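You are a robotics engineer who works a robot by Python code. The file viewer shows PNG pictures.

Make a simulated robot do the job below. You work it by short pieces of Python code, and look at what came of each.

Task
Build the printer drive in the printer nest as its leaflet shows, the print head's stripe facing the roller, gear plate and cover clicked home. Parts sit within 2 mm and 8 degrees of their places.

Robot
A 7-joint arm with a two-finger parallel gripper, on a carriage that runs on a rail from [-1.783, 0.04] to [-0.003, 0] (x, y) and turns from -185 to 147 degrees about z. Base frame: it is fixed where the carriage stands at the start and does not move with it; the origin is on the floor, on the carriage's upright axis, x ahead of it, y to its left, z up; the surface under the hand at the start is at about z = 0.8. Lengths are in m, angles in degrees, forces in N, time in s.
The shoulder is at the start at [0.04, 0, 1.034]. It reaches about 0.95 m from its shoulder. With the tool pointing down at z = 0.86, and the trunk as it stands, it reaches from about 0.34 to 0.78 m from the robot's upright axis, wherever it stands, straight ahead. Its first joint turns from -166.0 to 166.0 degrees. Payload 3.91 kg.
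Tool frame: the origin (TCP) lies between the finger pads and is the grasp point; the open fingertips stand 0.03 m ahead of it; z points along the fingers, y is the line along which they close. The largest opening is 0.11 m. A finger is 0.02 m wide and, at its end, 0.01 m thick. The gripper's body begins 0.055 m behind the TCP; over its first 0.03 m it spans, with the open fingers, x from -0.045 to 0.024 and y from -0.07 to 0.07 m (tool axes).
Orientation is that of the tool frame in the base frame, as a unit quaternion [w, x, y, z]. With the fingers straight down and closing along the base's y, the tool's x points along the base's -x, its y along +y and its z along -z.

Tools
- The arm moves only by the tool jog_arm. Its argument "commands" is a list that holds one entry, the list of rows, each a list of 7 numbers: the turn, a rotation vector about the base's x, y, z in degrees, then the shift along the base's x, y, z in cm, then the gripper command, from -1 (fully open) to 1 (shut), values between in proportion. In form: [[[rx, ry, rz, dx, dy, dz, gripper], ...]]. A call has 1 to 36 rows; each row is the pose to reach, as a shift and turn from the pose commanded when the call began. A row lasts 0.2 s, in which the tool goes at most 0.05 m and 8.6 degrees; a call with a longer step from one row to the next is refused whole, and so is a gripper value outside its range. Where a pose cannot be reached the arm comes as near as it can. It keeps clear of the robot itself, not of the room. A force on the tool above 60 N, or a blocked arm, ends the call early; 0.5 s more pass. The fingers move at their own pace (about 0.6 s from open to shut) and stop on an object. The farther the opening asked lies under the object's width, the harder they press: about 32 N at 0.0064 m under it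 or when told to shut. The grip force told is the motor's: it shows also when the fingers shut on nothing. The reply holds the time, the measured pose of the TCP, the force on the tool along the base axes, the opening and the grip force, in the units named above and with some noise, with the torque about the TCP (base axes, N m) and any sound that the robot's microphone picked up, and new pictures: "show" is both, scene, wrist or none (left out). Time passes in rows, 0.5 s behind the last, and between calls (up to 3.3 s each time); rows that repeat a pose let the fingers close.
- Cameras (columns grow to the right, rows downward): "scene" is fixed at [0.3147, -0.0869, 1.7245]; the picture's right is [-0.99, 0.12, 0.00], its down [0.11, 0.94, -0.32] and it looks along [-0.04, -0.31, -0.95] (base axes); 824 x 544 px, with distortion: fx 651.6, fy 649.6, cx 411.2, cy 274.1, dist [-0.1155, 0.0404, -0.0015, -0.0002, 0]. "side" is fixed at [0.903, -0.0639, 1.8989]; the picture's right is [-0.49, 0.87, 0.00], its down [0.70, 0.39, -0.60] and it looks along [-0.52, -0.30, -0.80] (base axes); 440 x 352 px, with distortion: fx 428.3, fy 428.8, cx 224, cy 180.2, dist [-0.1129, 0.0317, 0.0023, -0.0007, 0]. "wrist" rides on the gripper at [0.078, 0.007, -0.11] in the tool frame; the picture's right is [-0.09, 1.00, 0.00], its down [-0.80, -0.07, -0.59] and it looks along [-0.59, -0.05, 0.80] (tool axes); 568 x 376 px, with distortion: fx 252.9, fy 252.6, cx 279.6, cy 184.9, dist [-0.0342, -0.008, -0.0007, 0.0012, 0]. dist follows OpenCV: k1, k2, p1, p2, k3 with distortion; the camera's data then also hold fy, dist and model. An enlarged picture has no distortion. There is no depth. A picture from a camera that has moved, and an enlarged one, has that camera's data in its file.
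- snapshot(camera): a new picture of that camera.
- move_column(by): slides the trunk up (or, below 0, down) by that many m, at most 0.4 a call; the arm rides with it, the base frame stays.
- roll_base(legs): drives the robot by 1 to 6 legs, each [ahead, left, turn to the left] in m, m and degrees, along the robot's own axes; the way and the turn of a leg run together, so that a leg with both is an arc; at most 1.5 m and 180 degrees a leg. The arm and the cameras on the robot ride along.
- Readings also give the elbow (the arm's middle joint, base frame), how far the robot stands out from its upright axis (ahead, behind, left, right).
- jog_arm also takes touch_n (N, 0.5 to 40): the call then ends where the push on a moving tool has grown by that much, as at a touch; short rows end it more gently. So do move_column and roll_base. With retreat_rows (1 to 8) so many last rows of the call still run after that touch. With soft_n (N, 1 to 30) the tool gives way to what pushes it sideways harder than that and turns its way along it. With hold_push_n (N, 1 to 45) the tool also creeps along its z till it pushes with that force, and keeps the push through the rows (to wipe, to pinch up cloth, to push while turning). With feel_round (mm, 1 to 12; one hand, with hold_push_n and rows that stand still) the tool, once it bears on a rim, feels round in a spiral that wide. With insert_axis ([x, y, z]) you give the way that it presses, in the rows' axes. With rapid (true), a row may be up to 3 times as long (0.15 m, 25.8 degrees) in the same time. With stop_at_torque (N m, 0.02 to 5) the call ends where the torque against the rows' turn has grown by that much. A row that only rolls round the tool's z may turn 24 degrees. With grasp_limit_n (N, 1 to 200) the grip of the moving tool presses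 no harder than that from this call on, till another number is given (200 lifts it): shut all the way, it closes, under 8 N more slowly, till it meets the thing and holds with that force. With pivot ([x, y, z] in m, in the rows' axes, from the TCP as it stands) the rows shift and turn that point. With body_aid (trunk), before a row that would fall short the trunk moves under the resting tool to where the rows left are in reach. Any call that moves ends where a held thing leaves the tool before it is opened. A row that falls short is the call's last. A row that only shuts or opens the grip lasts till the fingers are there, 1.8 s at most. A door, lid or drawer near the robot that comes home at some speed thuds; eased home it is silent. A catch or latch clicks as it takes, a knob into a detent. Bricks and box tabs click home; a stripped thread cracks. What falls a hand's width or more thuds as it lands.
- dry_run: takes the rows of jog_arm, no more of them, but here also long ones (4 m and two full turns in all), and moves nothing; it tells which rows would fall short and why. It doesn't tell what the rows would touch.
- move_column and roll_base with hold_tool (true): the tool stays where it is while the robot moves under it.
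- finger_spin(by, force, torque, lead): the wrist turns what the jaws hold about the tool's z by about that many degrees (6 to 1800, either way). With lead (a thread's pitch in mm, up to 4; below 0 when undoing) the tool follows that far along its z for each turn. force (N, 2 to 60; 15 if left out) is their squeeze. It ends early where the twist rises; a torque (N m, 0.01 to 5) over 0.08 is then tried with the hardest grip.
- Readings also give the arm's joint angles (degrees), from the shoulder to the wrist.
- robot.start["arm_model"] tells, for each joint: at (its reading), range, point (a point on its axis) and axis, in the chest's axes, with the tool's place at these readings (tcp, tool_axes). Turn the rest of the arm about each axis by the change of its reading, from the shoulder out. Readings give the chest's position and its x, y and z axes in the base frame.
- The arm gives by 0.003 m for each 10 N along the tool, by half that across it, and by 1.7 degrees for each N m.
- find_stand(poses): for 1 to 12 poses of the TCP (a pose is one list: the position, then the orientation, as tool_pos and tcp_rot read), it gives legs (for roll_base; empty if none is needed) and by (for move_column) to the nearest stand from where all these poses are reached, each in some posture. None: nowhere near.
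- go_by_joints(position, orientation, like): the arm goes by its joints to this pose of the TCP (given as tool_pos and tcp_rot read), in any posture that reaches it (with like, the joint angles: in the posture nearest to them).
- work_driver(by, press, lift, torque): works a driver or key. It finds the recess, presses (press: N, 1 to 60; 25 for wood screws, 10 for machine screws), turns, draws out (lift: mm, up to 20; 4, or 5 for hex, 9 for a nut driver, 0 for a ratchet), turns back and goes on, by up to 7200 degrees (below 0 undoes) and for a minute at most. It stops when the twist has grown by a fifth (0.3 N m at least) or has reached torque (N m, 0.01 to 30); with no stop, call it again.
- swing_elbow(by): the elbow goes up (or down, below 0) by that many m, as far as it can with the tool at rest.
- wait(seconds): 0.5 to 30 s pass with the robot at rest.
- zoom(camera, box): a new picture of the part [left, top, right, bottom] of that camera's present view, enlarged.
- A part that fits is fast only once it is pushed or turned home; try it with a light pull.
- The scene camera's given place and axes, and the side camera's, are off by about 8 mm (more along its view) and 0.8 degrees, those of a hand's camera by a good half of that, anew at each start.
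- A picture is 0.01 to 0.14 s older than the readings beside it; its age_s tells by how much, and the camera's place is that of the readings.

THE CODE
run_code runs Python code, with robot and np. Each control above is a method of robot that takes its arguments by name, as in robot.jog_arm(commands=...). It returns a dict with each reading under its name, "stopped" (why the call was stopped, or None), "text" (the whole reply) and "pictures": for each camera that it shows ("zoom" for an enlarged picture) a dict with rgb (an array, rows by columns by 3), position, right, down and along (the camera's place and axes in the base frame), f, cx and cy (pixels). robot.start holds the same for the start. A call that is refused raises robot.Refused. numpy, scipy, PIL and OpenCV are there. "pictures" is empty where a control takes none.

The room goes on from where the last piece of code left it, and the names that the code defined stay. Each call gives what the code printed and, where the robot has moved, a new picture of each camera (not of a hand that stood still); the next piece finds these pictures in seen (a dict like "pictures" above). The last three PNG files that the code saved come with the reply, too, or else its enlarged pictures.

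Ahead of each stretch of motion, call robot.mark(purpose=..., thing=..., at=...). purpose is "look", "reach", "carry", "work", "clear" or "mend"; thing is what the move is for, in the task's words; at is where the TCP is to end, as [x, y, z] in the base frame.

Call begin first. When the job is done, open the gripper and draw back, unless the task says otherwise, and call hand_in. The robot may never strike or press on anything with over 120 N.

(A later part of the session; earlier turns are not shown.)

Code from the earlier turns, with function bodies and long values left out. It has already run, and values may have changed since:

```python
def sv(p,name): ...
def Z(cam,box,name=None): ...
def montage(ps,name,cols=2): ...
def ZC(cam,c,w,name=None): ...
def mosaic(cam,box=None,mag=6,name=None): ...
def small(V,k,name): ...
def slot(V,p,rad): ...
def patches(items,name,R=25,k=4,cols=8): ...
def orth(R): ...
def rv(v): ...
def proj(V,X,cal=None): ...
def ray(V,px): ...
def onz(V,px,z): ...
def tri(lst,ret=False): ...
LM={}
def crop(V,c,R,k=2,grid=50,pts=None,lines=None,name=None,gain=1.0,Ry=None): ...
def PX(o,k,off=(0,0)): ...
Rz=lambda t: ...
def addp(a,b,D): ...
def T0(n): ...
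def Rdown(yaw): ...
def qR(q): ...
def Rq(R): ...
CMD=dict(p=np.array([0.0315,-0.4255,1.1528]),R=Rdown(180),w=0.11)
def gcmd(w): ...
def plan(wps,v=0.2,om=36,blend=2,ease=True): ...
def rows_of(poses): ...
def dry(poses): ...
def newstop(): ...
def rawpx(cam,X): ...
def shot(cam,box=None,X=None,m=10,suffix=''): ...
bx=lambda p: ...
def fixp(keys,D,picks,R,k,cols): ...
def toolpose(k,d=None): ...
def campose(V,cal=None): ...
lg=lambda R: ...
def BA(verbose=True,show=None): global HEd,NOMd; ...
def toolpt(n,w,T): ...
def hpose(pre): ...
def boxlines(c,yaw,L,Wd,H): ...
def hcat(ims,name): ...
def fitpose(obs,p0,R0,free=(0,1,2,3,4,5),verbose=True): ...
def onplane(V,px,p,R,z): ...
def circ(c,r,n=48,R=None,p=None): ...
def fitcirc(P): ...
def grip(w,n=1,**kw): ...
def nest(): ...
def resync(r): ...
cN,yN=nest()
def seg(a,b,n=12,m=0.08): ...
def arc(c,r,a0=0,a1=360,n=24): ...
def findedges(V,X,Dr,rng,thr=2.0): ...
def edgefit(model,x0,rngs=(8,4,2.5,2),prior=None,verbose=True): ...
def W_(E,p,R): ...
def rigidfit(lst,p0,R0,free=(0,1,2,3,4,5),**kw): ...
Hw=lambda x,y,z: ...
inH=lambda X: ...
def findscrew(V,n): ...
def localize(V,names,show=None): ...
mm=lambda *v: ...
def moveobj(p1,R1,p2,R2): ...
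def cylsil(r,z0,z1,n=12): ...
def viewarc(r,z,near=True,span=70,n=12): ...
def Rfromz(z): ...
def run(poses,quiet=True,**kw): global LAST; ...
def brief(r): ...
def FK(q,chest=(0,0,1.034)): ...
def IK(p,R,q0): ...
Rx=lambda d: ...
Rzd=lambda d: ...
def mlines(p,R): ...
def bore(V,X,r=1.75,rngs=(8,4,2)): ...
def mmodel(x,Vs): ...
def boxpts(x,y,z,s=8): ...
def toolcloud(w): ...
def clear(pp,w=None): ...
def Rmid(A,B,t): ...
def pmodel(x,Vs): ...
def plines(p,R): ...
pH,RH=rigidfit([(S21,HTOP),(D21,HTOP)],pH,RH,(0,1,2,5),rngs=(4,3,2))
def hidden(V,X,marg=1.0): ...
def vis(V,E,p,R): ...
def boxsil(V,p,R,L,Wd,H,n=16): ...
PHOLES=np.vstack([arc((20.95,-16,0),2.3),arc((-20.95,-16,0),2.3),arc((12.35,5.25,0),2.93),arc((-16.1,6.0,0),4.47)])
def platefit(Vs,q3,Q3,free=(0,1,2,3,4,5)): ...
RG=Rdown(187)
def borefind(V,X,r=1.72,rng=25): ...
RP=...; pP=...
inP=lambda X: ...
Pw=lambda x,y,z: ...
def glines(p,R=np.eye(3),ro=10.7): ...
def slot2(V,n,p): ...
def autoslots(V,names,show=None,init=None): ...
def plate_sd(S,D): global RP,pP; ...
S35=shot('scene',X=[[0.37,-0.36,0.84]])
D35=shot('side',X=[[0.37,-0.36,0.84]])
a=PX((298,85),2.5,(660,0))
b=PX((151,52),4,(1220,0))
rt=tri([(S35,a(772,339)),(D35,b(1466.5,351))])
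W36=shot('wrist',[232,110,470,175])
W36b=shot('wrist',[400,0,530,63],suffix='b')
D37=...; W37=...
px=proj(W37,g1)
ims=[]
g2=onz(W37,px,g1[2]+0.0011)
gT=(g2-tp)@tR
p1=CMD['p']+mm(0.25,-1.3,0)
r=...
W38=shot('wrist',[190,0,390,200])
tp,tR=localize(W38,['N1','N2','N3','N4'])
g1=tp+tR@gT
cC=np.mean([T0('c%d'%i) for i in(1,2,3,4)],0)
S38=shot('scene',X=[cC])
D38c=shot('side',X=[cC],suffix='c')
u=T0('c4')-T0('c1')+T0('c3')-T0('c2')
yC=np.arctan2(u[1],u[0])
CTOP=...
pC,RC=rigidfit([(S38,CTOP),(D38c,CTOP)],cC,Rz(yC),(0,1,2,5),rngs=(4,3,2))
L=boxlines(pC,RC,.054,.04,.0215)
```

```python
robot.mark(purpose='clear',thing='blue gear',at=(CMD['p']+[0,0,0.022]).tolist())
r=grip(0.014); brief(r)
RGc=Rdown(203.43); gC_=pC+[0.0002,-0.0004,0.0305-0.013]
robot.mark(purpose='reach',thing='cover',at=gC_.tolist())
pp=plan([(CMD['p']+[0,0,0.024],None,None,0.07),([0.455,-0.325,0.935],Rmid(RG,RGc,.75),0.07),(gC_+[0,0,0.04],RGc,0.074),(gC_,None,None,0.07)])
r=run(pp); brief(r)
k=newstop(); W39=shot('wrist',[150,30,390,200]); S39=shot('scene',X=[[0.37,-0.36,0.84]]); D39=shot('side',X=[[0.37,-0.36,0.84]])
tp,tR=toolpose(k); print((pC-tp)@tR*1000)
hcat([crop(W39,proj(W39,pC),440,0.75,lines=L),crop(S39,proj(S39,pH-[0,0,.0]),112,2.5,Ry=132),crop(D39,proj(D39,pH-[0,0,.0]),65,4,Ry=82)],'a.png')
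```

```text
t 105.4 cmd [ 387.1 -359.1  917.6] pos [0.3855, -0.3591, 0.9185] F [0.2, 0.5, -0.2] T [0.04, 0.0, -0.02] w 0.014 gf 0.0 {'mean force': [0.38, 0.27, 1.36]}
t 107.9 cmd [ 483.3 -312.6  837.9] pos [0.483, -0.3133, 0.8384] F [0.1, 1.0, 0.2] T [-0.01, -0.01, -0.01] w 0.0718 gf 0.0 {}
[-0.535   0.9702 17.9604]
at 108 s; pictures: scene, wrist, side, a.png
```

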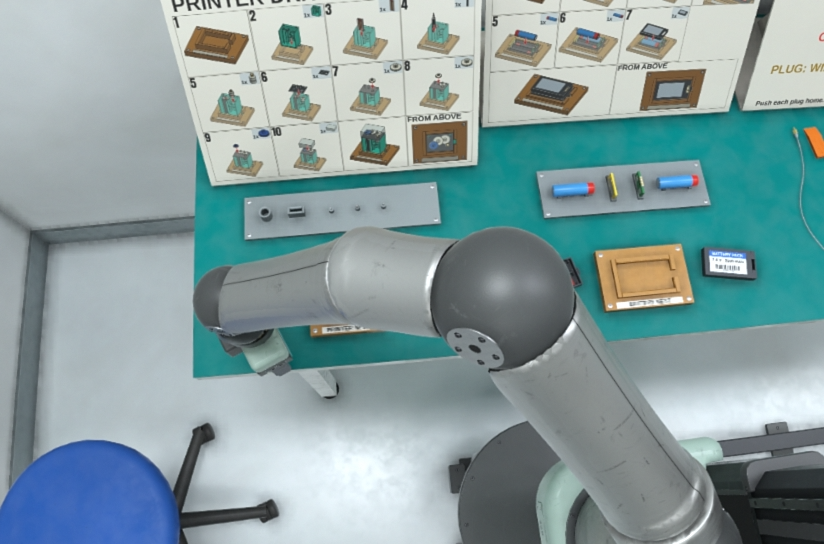

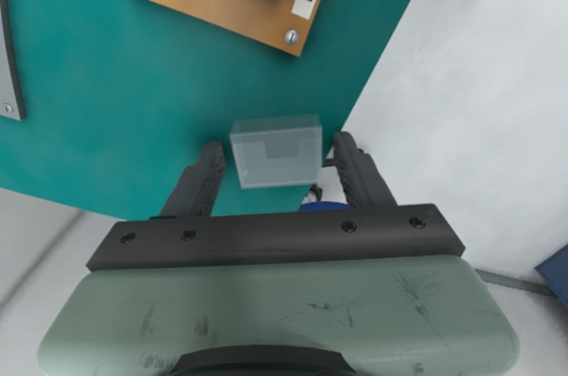

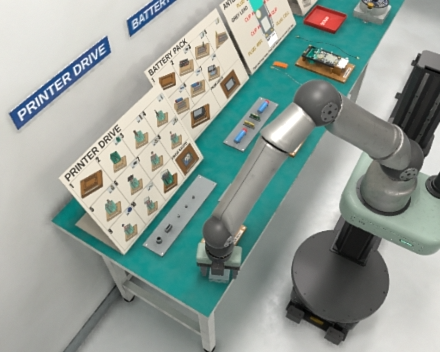

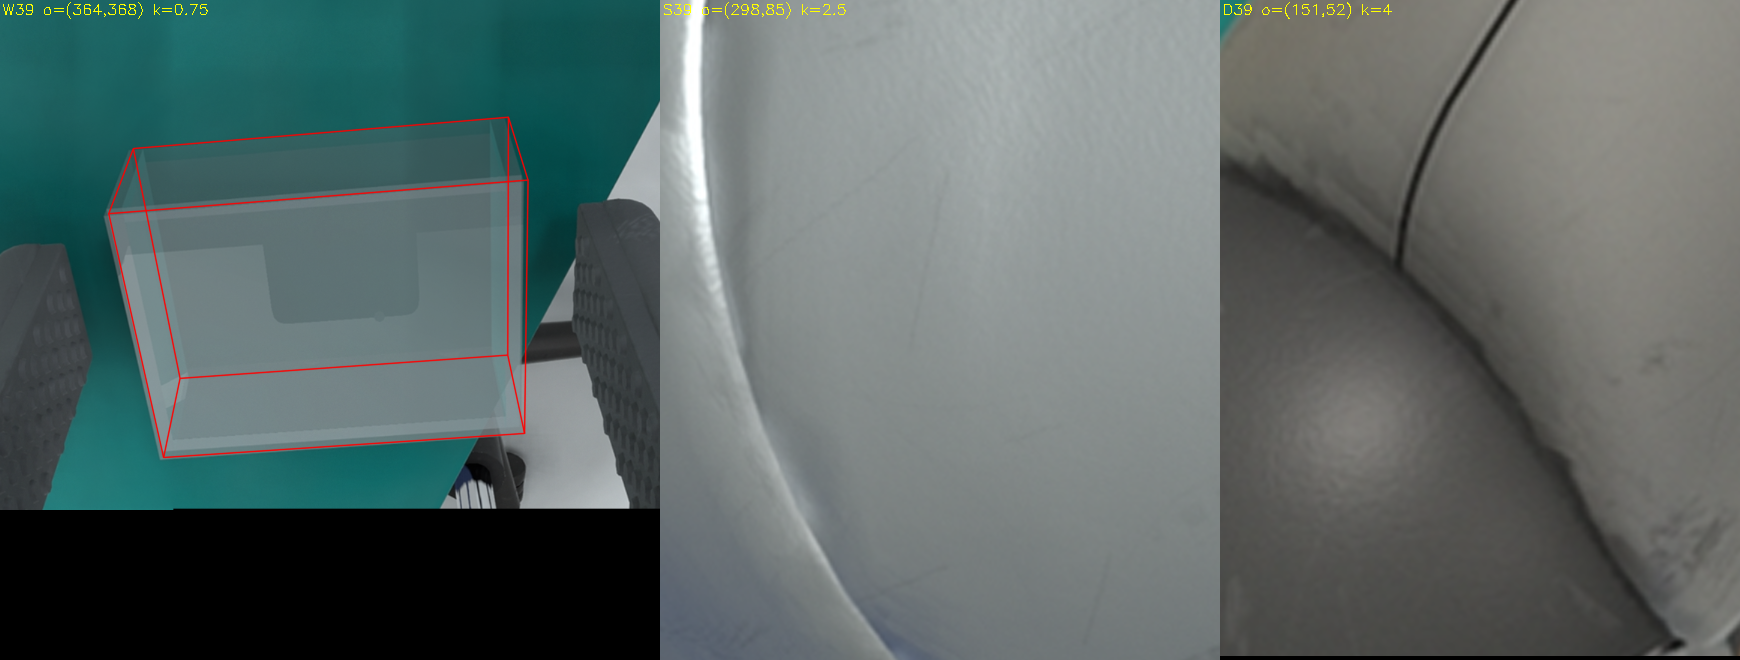

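```python
r=grip(0,grasp_limit_n=25); brief(r); p1=CMD['p'].copy()
if 0.05<r['width']<0.056:
    tgt=cN*[1,1,0]+[0.0002,-0.0008,0.9372]; Rc=Rdown(268.6)
    robot.mark(purpose='carry',thing='cover',at=(tgt-[0,0,0.022]).tolist())
    pp=plan([(p1+[0,0,0.02],None,None,0.08),([p1[0]-0.015,p1[1]-0.008,tgt[2]+0.014],Rmid(RGc,Rc,0.4),None,0.15),(tgt+[0,0,0.014],Rc,None,0.15),(tgt,None,None,0.04)])
    res=robot.dry_run(commands=[rows_of(pp)])['text']; print(res)
    if res.startswith('every'):
        r=run(pp); brief(r)
        k=newstop(); W40=shot('wrist',[190,0,390,200]); D40=shot('side',X=[[0.37,-0.36,0.84],[0.36,-0.36,0.91]]); S40=shot('scene',X=[[0.37,-0.36,0.87]])
        tp,tR=localize(W40,['N1','N2'])
        q=tp+tR@mm(-0.5,0,17.9); Q=tR@Rdown(270).T; L=boxlines(q,Q,.054,.04,.0215)
        hcat([crop(W40,proj(W40,q-[0,0,.03]),440,0.9),crop(S40,proj(S40,q-[0,0,.04]),130,1.5,Ry=200),crop(D40,proj(D40,q-[0,0,.03]),75,4,Ry=99)],'a.png')
```

```text
t 109.1 cmd [ 483.3 -312.6  837.9] pos [0.4831, -0.3134, 0.8385] F [0.2, -0.1, 0.6] T [0.01, -0.03, -0.01] w 0.0531 gf 25.5 {'mean force': [-0.02, 0.03, 0.4]}
every row is in reach
t 112.6 cmd [ 369.1 -364.   937.2] pos [0.3689, -0.3634, 0.9372] F [0.1, -0.5, 0.1] T [-0.01, 0.0, 0.0] w 0.0531 gf 25.2 {}
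loc 40 {'N1': 0.1, 'N2': 0.1} p [ 368.74 -363.77  937.9 ] -cmd [-0.39  0.22  0.7 ] [-0.1   0.11 -0.29] -rd [-0.16 -0.37  0.7 ]
at 113 s; pictures: scene, wrist, side, a.png
```

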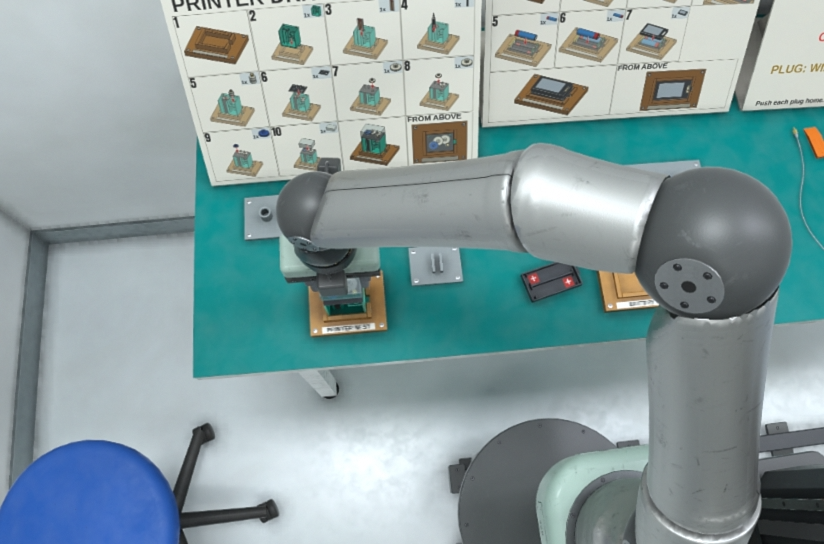

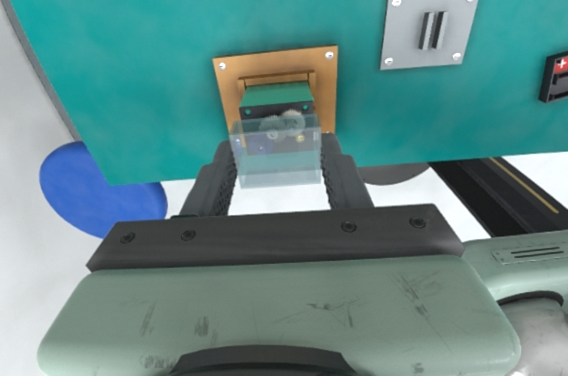

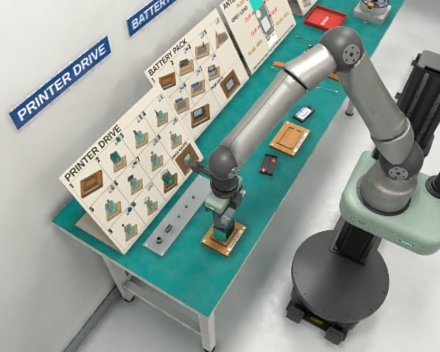

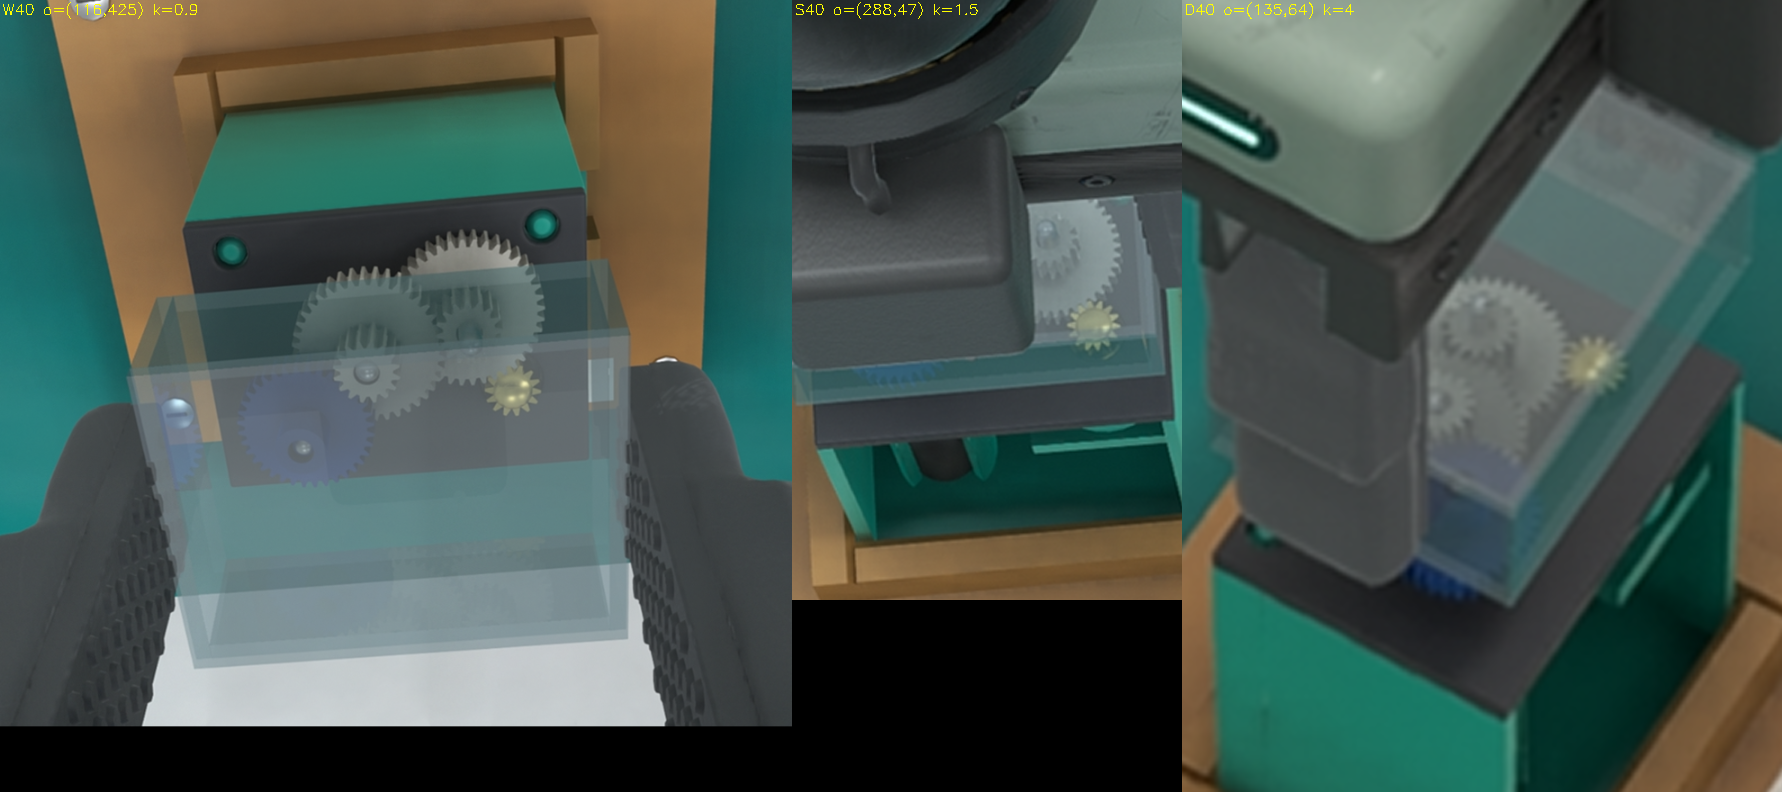

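```python
a=PX((116,425),0.9); b=PX((135,64),4,(1182,0)); c=PX((288,47),1.5,(792,0))
autoslots(W40,['N4']); W40b=shot('wrist',[380,0,475,75],suffix='b'); tp,tR=localize(W40b,['G3','G4'])
Hc=21.5
ob=[(W40,mm(27,-20,0),a(128,376)),(W40,mm(-27,-20,0),a(629,332)),(W40,mm(27,20,0),a(195,668)),(W40,mm(-27,20,0),a(628,638)),(W40,mm(27,-20,-Hc),a(158,298)),(W40,mm(-27,-20,-Hc),a(608,259)),(D40,mm(-27,20,0),b(1755,158)),(D40,mm(27,20,-Hc),b(1511,606)),(D40,mm(27,20,0),b(1513,512)),(D40,mm(-27,20,-Hc),b(1751,262)),(S40,mm(-27,20,-Hc),c(1164,374))]
q,Q=fitpose(ob,q,Q); cT=((q-tp)@tR,tR.T@Q); print(cT[0]*1000)
pP,RP=rigidfit([(W40,np.vstack([PHOLES[:48],seg((-27,-19.95,-2),(27,-19.95,-2)),seg((26.95,-20,0),(26.95,-10,0)),seg((-26.95,-20,0),(-26.95,-10,0))])),(D40,np.vstack([seg((26.95,-20,-2),(26.95,20,-2)),seg((-27,19.95,-2),(27,19.95,-2))])),(S40,seg((-27,19.95,-2),(27,19.95,-2)))],pP,RP,(0,1,2,5),rngs=(8,5,3,2))
print('cover in plate',inP(q),np.degrees(lg(RP.T@Q)),'plate-nest',(pP-nest()[0])*1000)
print('blue hub',inP(onz(W40,a(302,451),pP[2]+0.018)))
```

```text
loc 40 {'N1': 0.1, 'N2': 1.1, 'N4': 0.2, 'G3': 0.3, 'G4': 1.0} p [ 369.15 -363.85  937.99] -cmd [0.02 0.14 0.79] [-0.04  0.27 -0.35] -rd [ 0.25 -0.45  0.79]
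fit [ 369.0554 -363.3299  920.5215] rpy [ 0.2247  0.4339 -1.3138] rms 0.85
[-0.5299  0.0278 17.4708]
edgefit n 104 med 0.43 in<1px 0.93
  pose [ 369.1358 -363.7104  876.0271] rpy [ 0.    0.   -1.58]
cover in plate [-0.0909  0.3781 44.4943] [0.2237 0.4344 0.2668] plate-nest [ 0.1746 -0.2905 63.4705]
blue hub [12.9446  5.2973 18.    ]
at 113 s; pictures: 947_zoom.png, 948_zoom.png, 949_zoom.png
```

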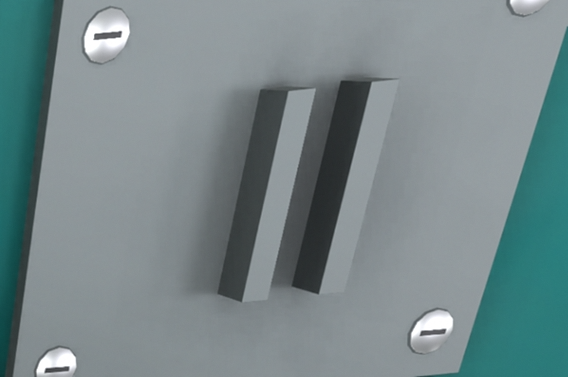

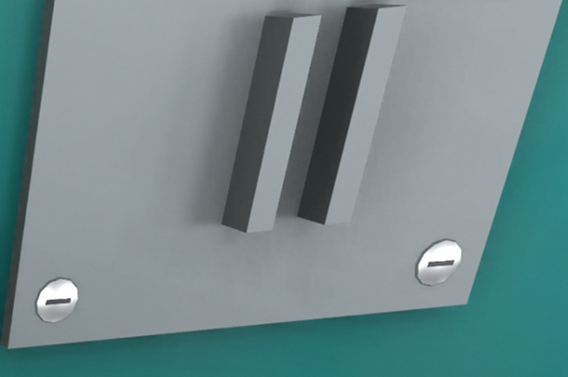

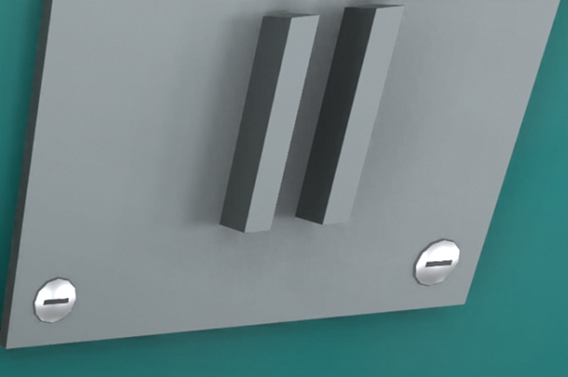

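```python
pa,Ra=moveobj(q,RP@rv(np.radians([0.1,0.3,0.25])),Pw(0,0,40),RP)
r=run(plan([(pa,Ra,None,0.02),(pa-[0,0,0.0163],None,None,0.02)],blend=1),touch_n=4); brief(r)
k=newstop(); W41=shot('wrist',[190,0,390,200]); D41=shot('side',X=[[0.37,-0.36,0.84],[0.36,-0.36,0.91]]); S41=shot('scene',X=[[0.37,-0.36,0.87]])
tp,tR=localize(W41,['N1','N2']); q=tp+tR@cT[0]; Q=tR@cT[1]; print('cover in plate',inP(q),np.degrees(lg(RP.T@Q)))
L=boxlines(pP,RP,.054,.04,.002)[1:2]
hcat([crop(W41,proj(W41,q-[0,0,.02]),340,1.1,lines=L),crop(S41,proj(S41,q-[0,0,.02]),130,1.5,Ry=200),crop(D41,proj(D41,q-[0,0,.02]),75,4,Ry=93,lines=boxlines(q,Q,.054,.04,.0215)[:1])],'a.png')
```

```text
t 114.2 cmd [ 369.1 -364.3  916.4] pos [0.3682, -0.3642, 0.916] F [0.3, -0.8, 0.3] T [0.01, 0.0, 0.0] w 0.0531 gf 24.8 {}
loc 41 {'N1': 0.1, 'N2': 0.1} p [ 368.76 -364.21  917.67] -cmd [-0.36  0.13  1.26] [-0.12 -0.02 -0.03] -rd [ 0.56 -0.01  1.67]
cover in plate [-0.2949 -0.0529 24.171 ] [ 0.042  -0.1584  0.3463]
at 114 s; pictures: scene, wrist, side, a.png
```

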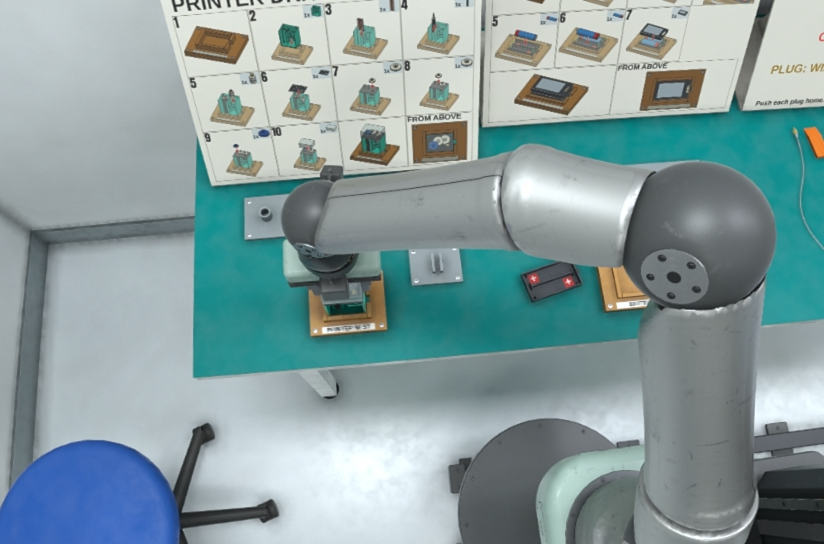

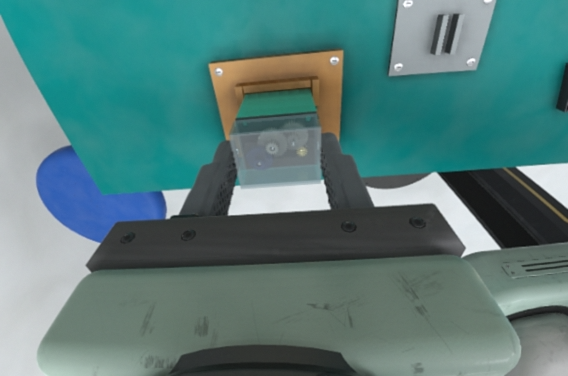

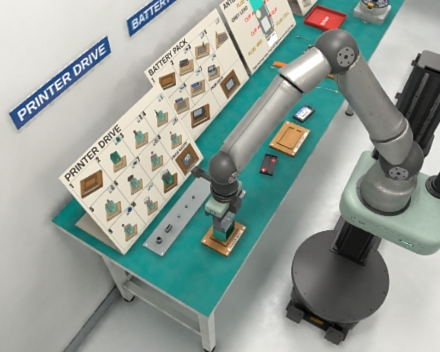

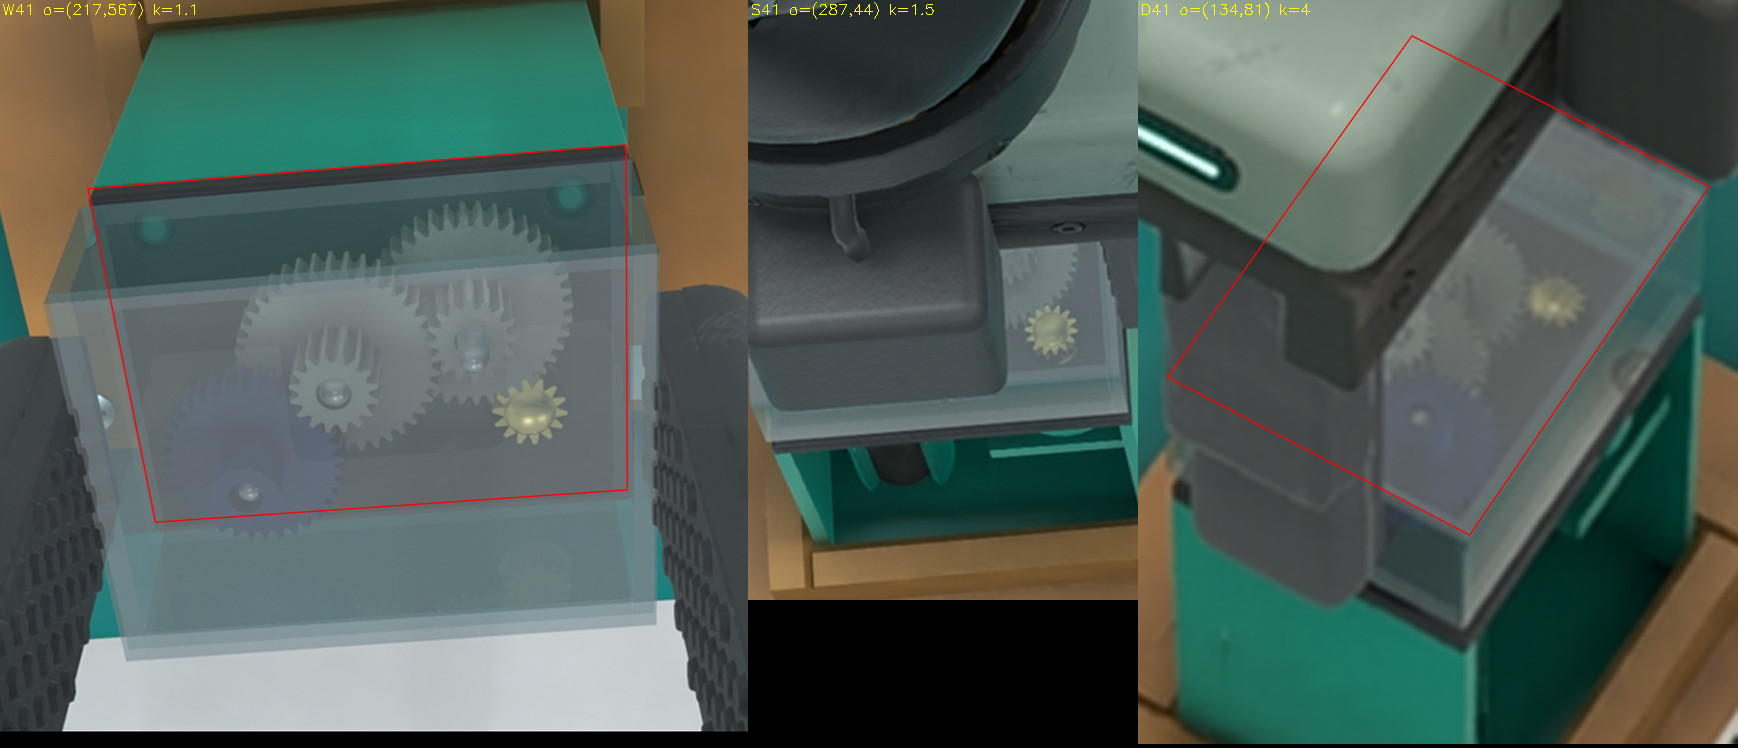

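```python
p1=CMD['p']+mm(0.25,0.05,0); R1=Rzd(-0.2)@CMD['R']
robot.mark(purpose='work',thing='cover',at=(p1-[0,0,0.0027]).tolist())
r=run(plan([(p1-[0,0,0.0015],R1,None,0.007),(p1-[0,0,0.0075],None,None,0.007)],blend=1)); brief(r)
k=newstop(); W42=shot('wrist',[190,0,390,200]); D42=shot('side',X=[[0.37,-0.36,0.84],[0.36,-0.36,0.91]])
tp,tR=localize(W42,['N1','N2']); q=tp+tR@cT[0]; Q=tR@cT[1]; print('cover in plate',inP(q),np.degrees(lg(RP.T@Q)))
hcat([crop(W42,proj(W42,q-[0,0,.03]),340,1.0),crop(D42,proj(D42,q-[0,0,.02]),75,4,Ry=85)],'a.png')
```

```text
t 115.7 cmd [ 369.4 -364.3  908.9] pos [0.3693, -0.3637, 0.9147] F [0.0, -0.9, 13.3] T [0.21, 0.22, 0.02] w 0.0531 gf 25.1 {'heard': 'snap'}
loc 42 {'N1': 0.0, 'N2': 0.0} p [ 369.   -364.03  915.07] -cmd [-0.37  0.27  6.16] [0.   0.12 0.16] -rd [-0.3  -0.33  0.37]
cover in plate [-0.104   0.1788 21.5711] [ 0.1629 -0.0131  0.331 ]
at 116 s; pictures: scene, wrist, side, a.png
```

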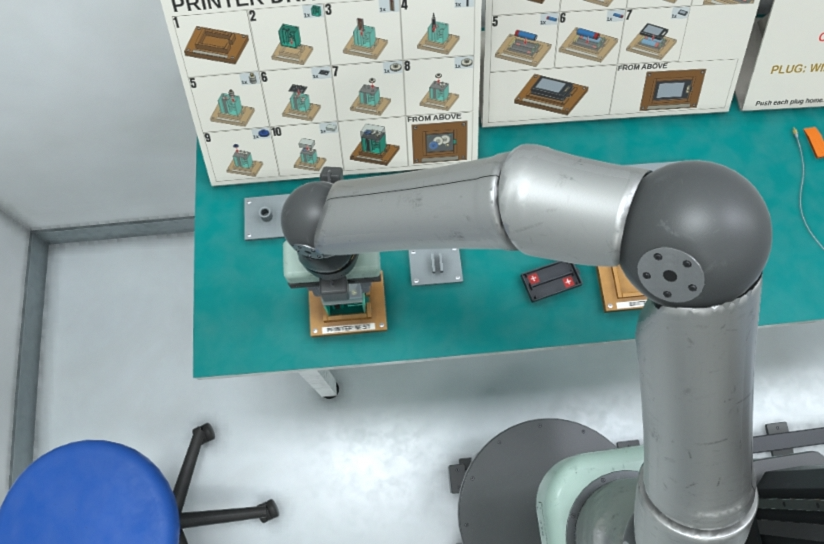

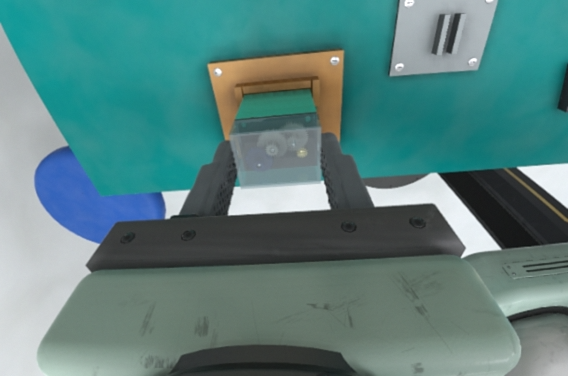

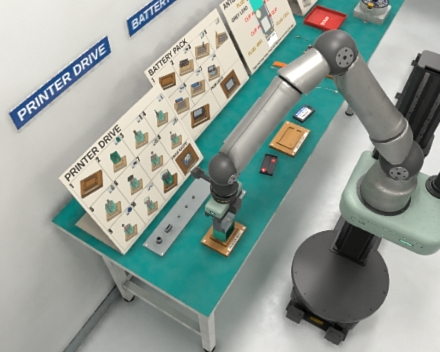

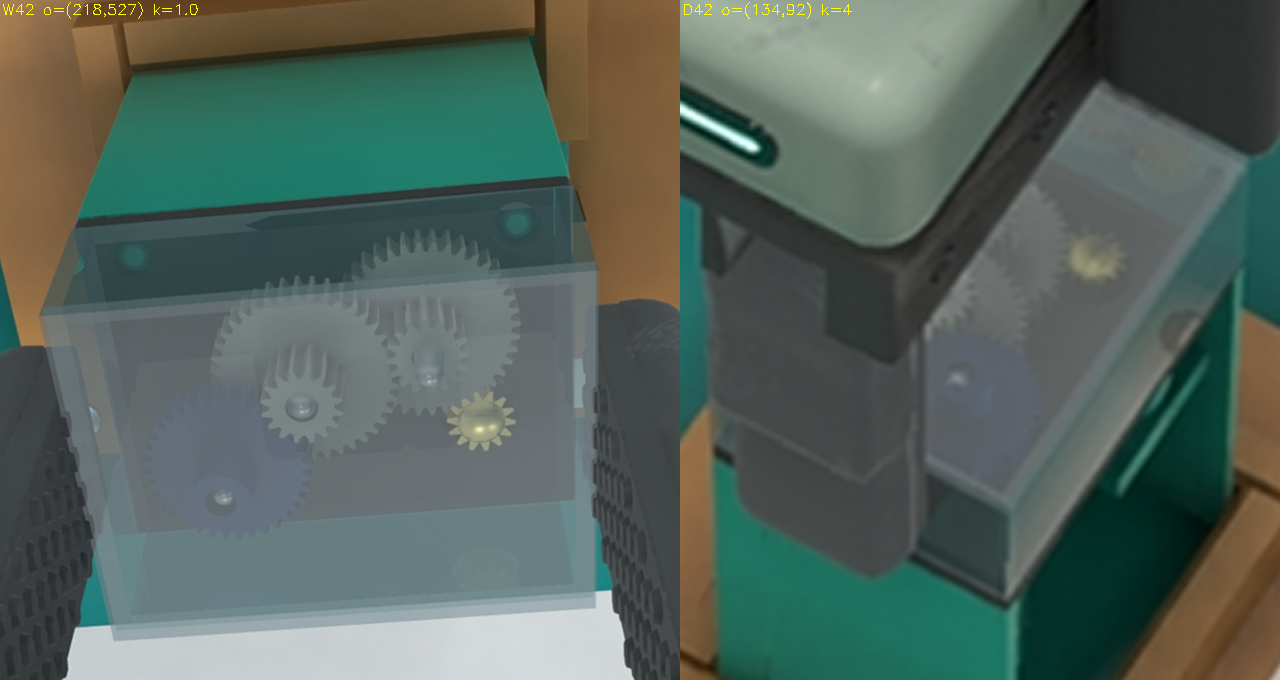

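```python
r=run(plan([(CMD['p']+[0,0,0.0075],None,None,0.018)],blend=1)); brief(r)
k=newstop(); W43=shot('wrist',[190,0,390,200]); tp,tR=localize(W43,['N1','N2'])
c=proj(W42,q-[0,0,.045])
hcat([crop(W42,c,340,1.0),crop(W43,c,340,1.0)],'a.png')
```

```text
t 116.8 cmd [ 369.4 -364.3  916.4] pos [0.3687, -0.3635, 0.917] F [-1.8, 0.5, -0.8] T [0.0, 0.17, 0.0] w 0.0531 gf 25.0 {}
loc 43 {'N1': 0.0, 'N2': 0.0} p [ 369.01 -363.73  917.01] -cmd [-0.36  0.56  0.61] [-0.03  0.14  0.14] -rd [ 0.31 -0.23  0.01]
at 117 s; pictures: scene, wrist, side, a.png
```

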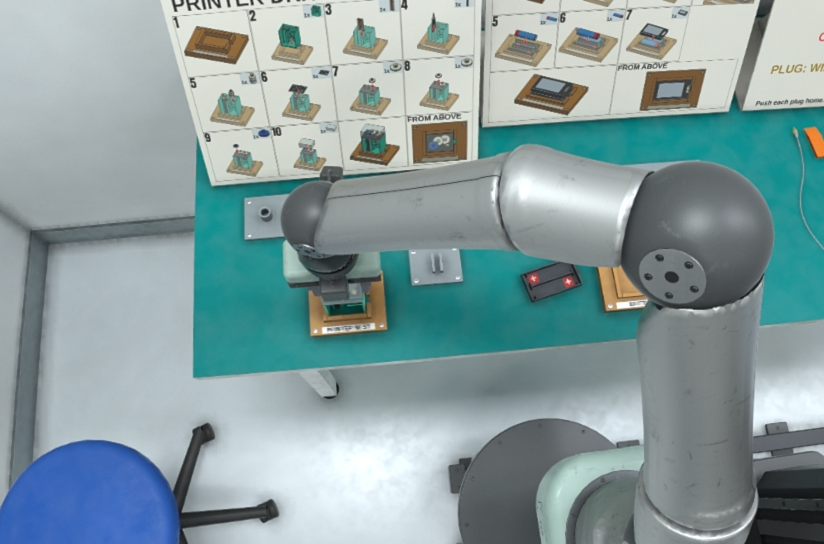

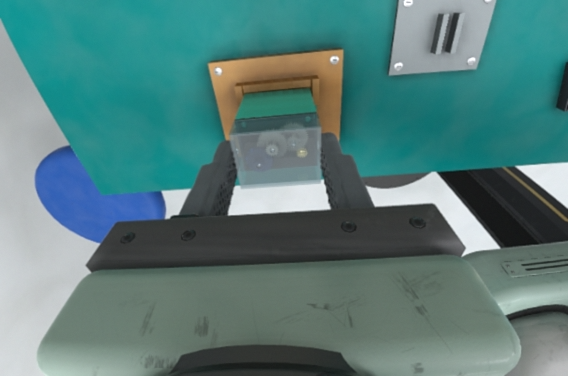

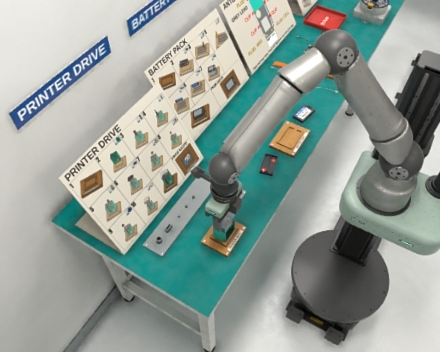

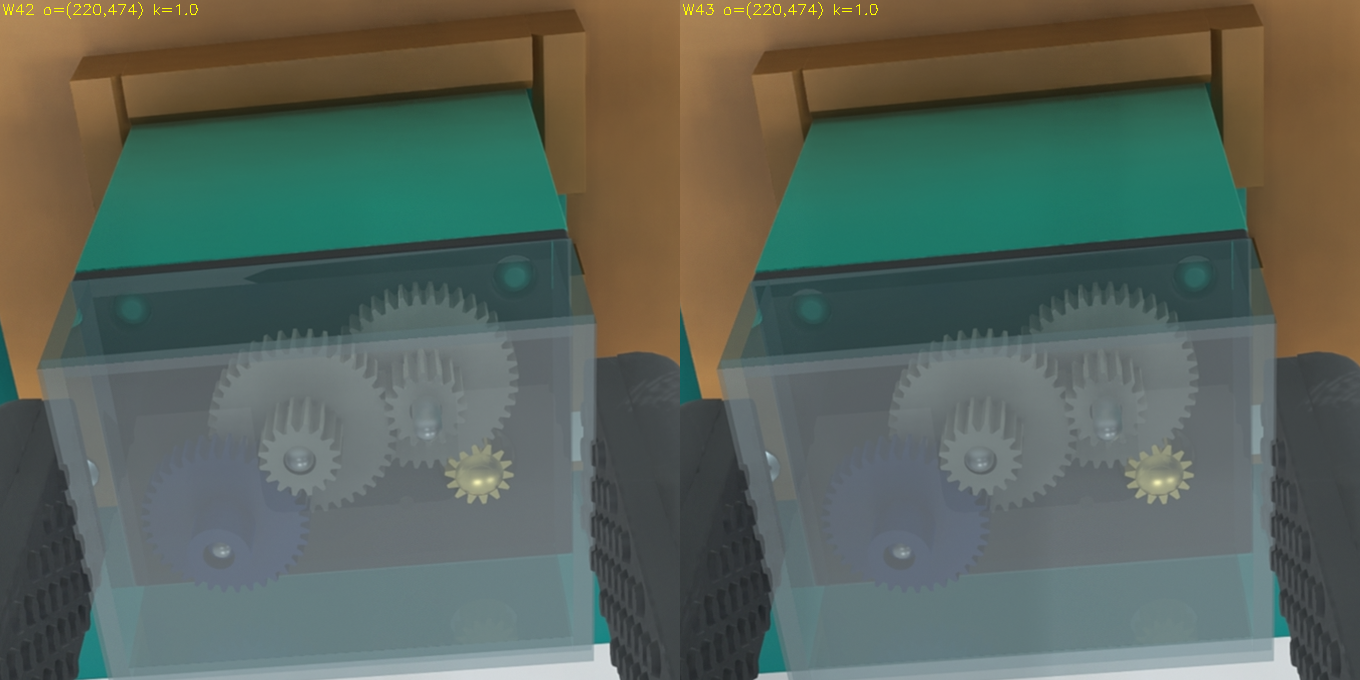

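```python
r=run(plan([(CMD['p']+[-0.0002,0,-0.0032],None,None,0.012)],blend=1)); brief(r)
end=np.array([0.22,-0.40,1.06])
robot.mark(purpose='clear',thing='printer drive',at=end.tolist())
r=grip(0.075); brief(r)
pp=plan([(CMD['p']+[0,0,0.05],None,0.085,0.1),(end,None,0.11)]); clear(pp[3:])
r=run(pp); brief(r)
k=newstop(); S44=shot('scene',X=[[0.37,-0.36,0.85]]); D44=shot('side',X=[[0.37,-0.36,0.85]])
q,Q=rigidfit([(S44,CTOP),(D44,CTOP)],Pw(0,0,21.5),RP,(0,1,2,5),rngs=(5,3,2)); print('cover top - nest screws',(q-nest()[0])*1000,nest()[1])
hcat([crop(S44,proj(S44,pH-[0,0,.015]),165,2.5),crop(D44,proj(D44,pH-[0,0,.018]),103,4)],'a.png')
```

```text
t 117.5 cmd [ 369.2 -364.3  913.2] pos [0.3695, -0.3637, 0.915] F [-0.5, -1.1, 5.0] T [0.11, 0.13, 0.0] w 0.0531 gf 24.9 {}
t 118.5 cmd [ 369.2 -364.3  913.2] pos [0.3694, -0.3637, 0.9152] F [-0.6, 0.7, 0.2] T [0.02, -0.01, -0.03] w 0.0751 gf 0.0 {'mean force': [-0.01, -0.34, 0.22]}
{}
t 120.9 cmd [ 220. -400. 1060.] pos [0.2211, -0.4006, 1.0615] F [-0.3, 0.4, -0.2] T [-0.03, 0.0, 0.02] w 0.1094 gf 0.1 {}
edgefit n 96 med 0.25 in<1px 1.0
  pose [ 369.2502 -364.0677  897.2991] rpy [ 0.    0.   -1.67]
cover top - nest screws [ 0.289  -0.6478 84.7425] -1.3534914890008531
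at 121 s; pictures: scene, wrist, side, a.png
```

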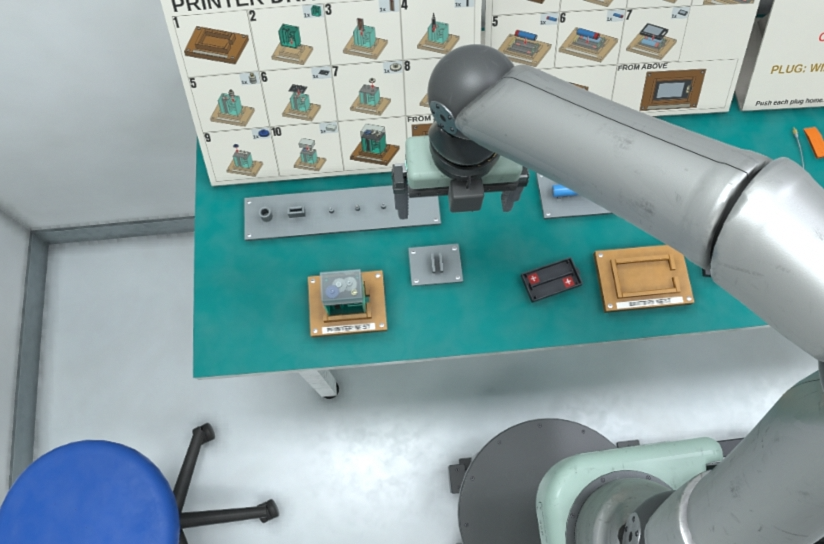

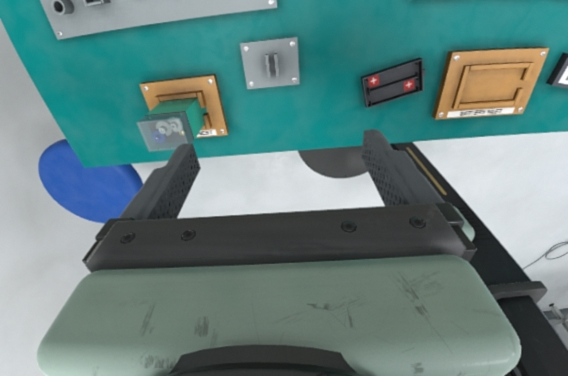

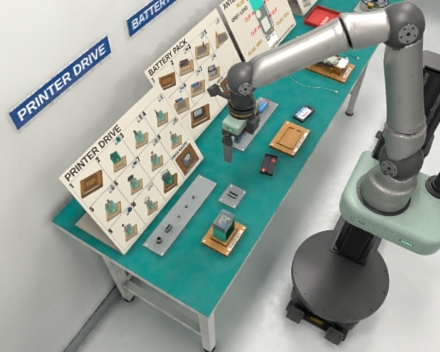

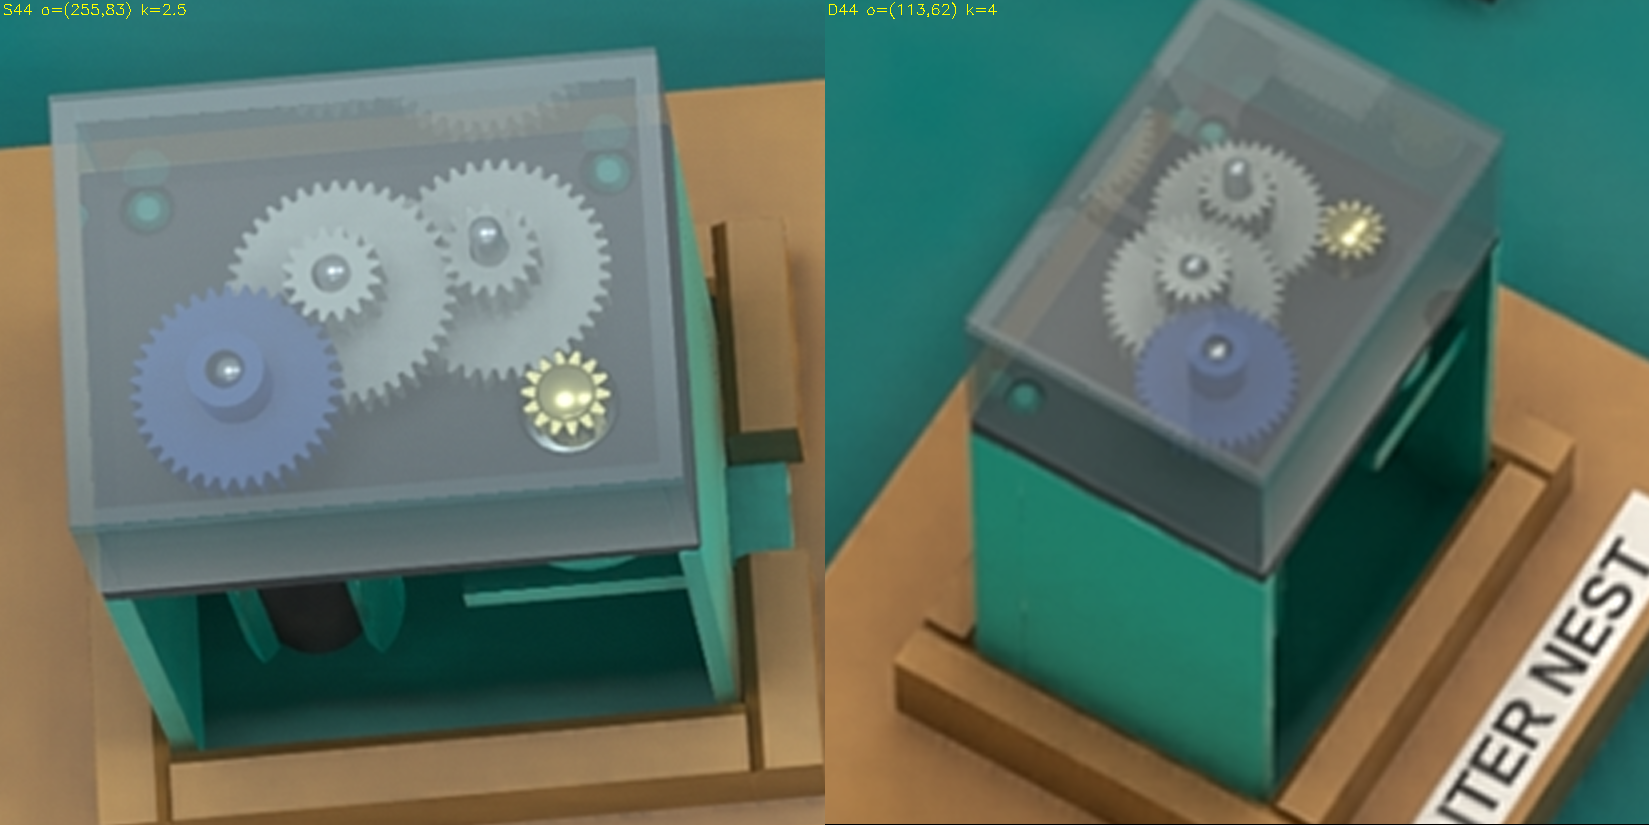

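```python
a=PX((255,83),2.5); b=PX((113,62),4,(825,0))
for n,p_,q_ in(('hub1',(489,247),(1237,189)),('hub2',(332,274),(1193,267)),('blue',(225,369),(1217,350)),('pinion',(565,391),(1353,228))): print(n,(tri([(S44,a(*p_)),(D44,b(*q_))])-q)@Q*1000+[0,0,21.3])
```

```text
hub1 [-10.4159  -6.0156  10.2609]
hub2 [ 3.3999 -3.4778 14.3455]
blue [13.0178  5.5749 17.5204]
pinion [-16.067    6.3421   4.3885]
at 121 s; pictures: none, as the robot has not moved
```

Request:
hand_in()

```text
Handed in.
```

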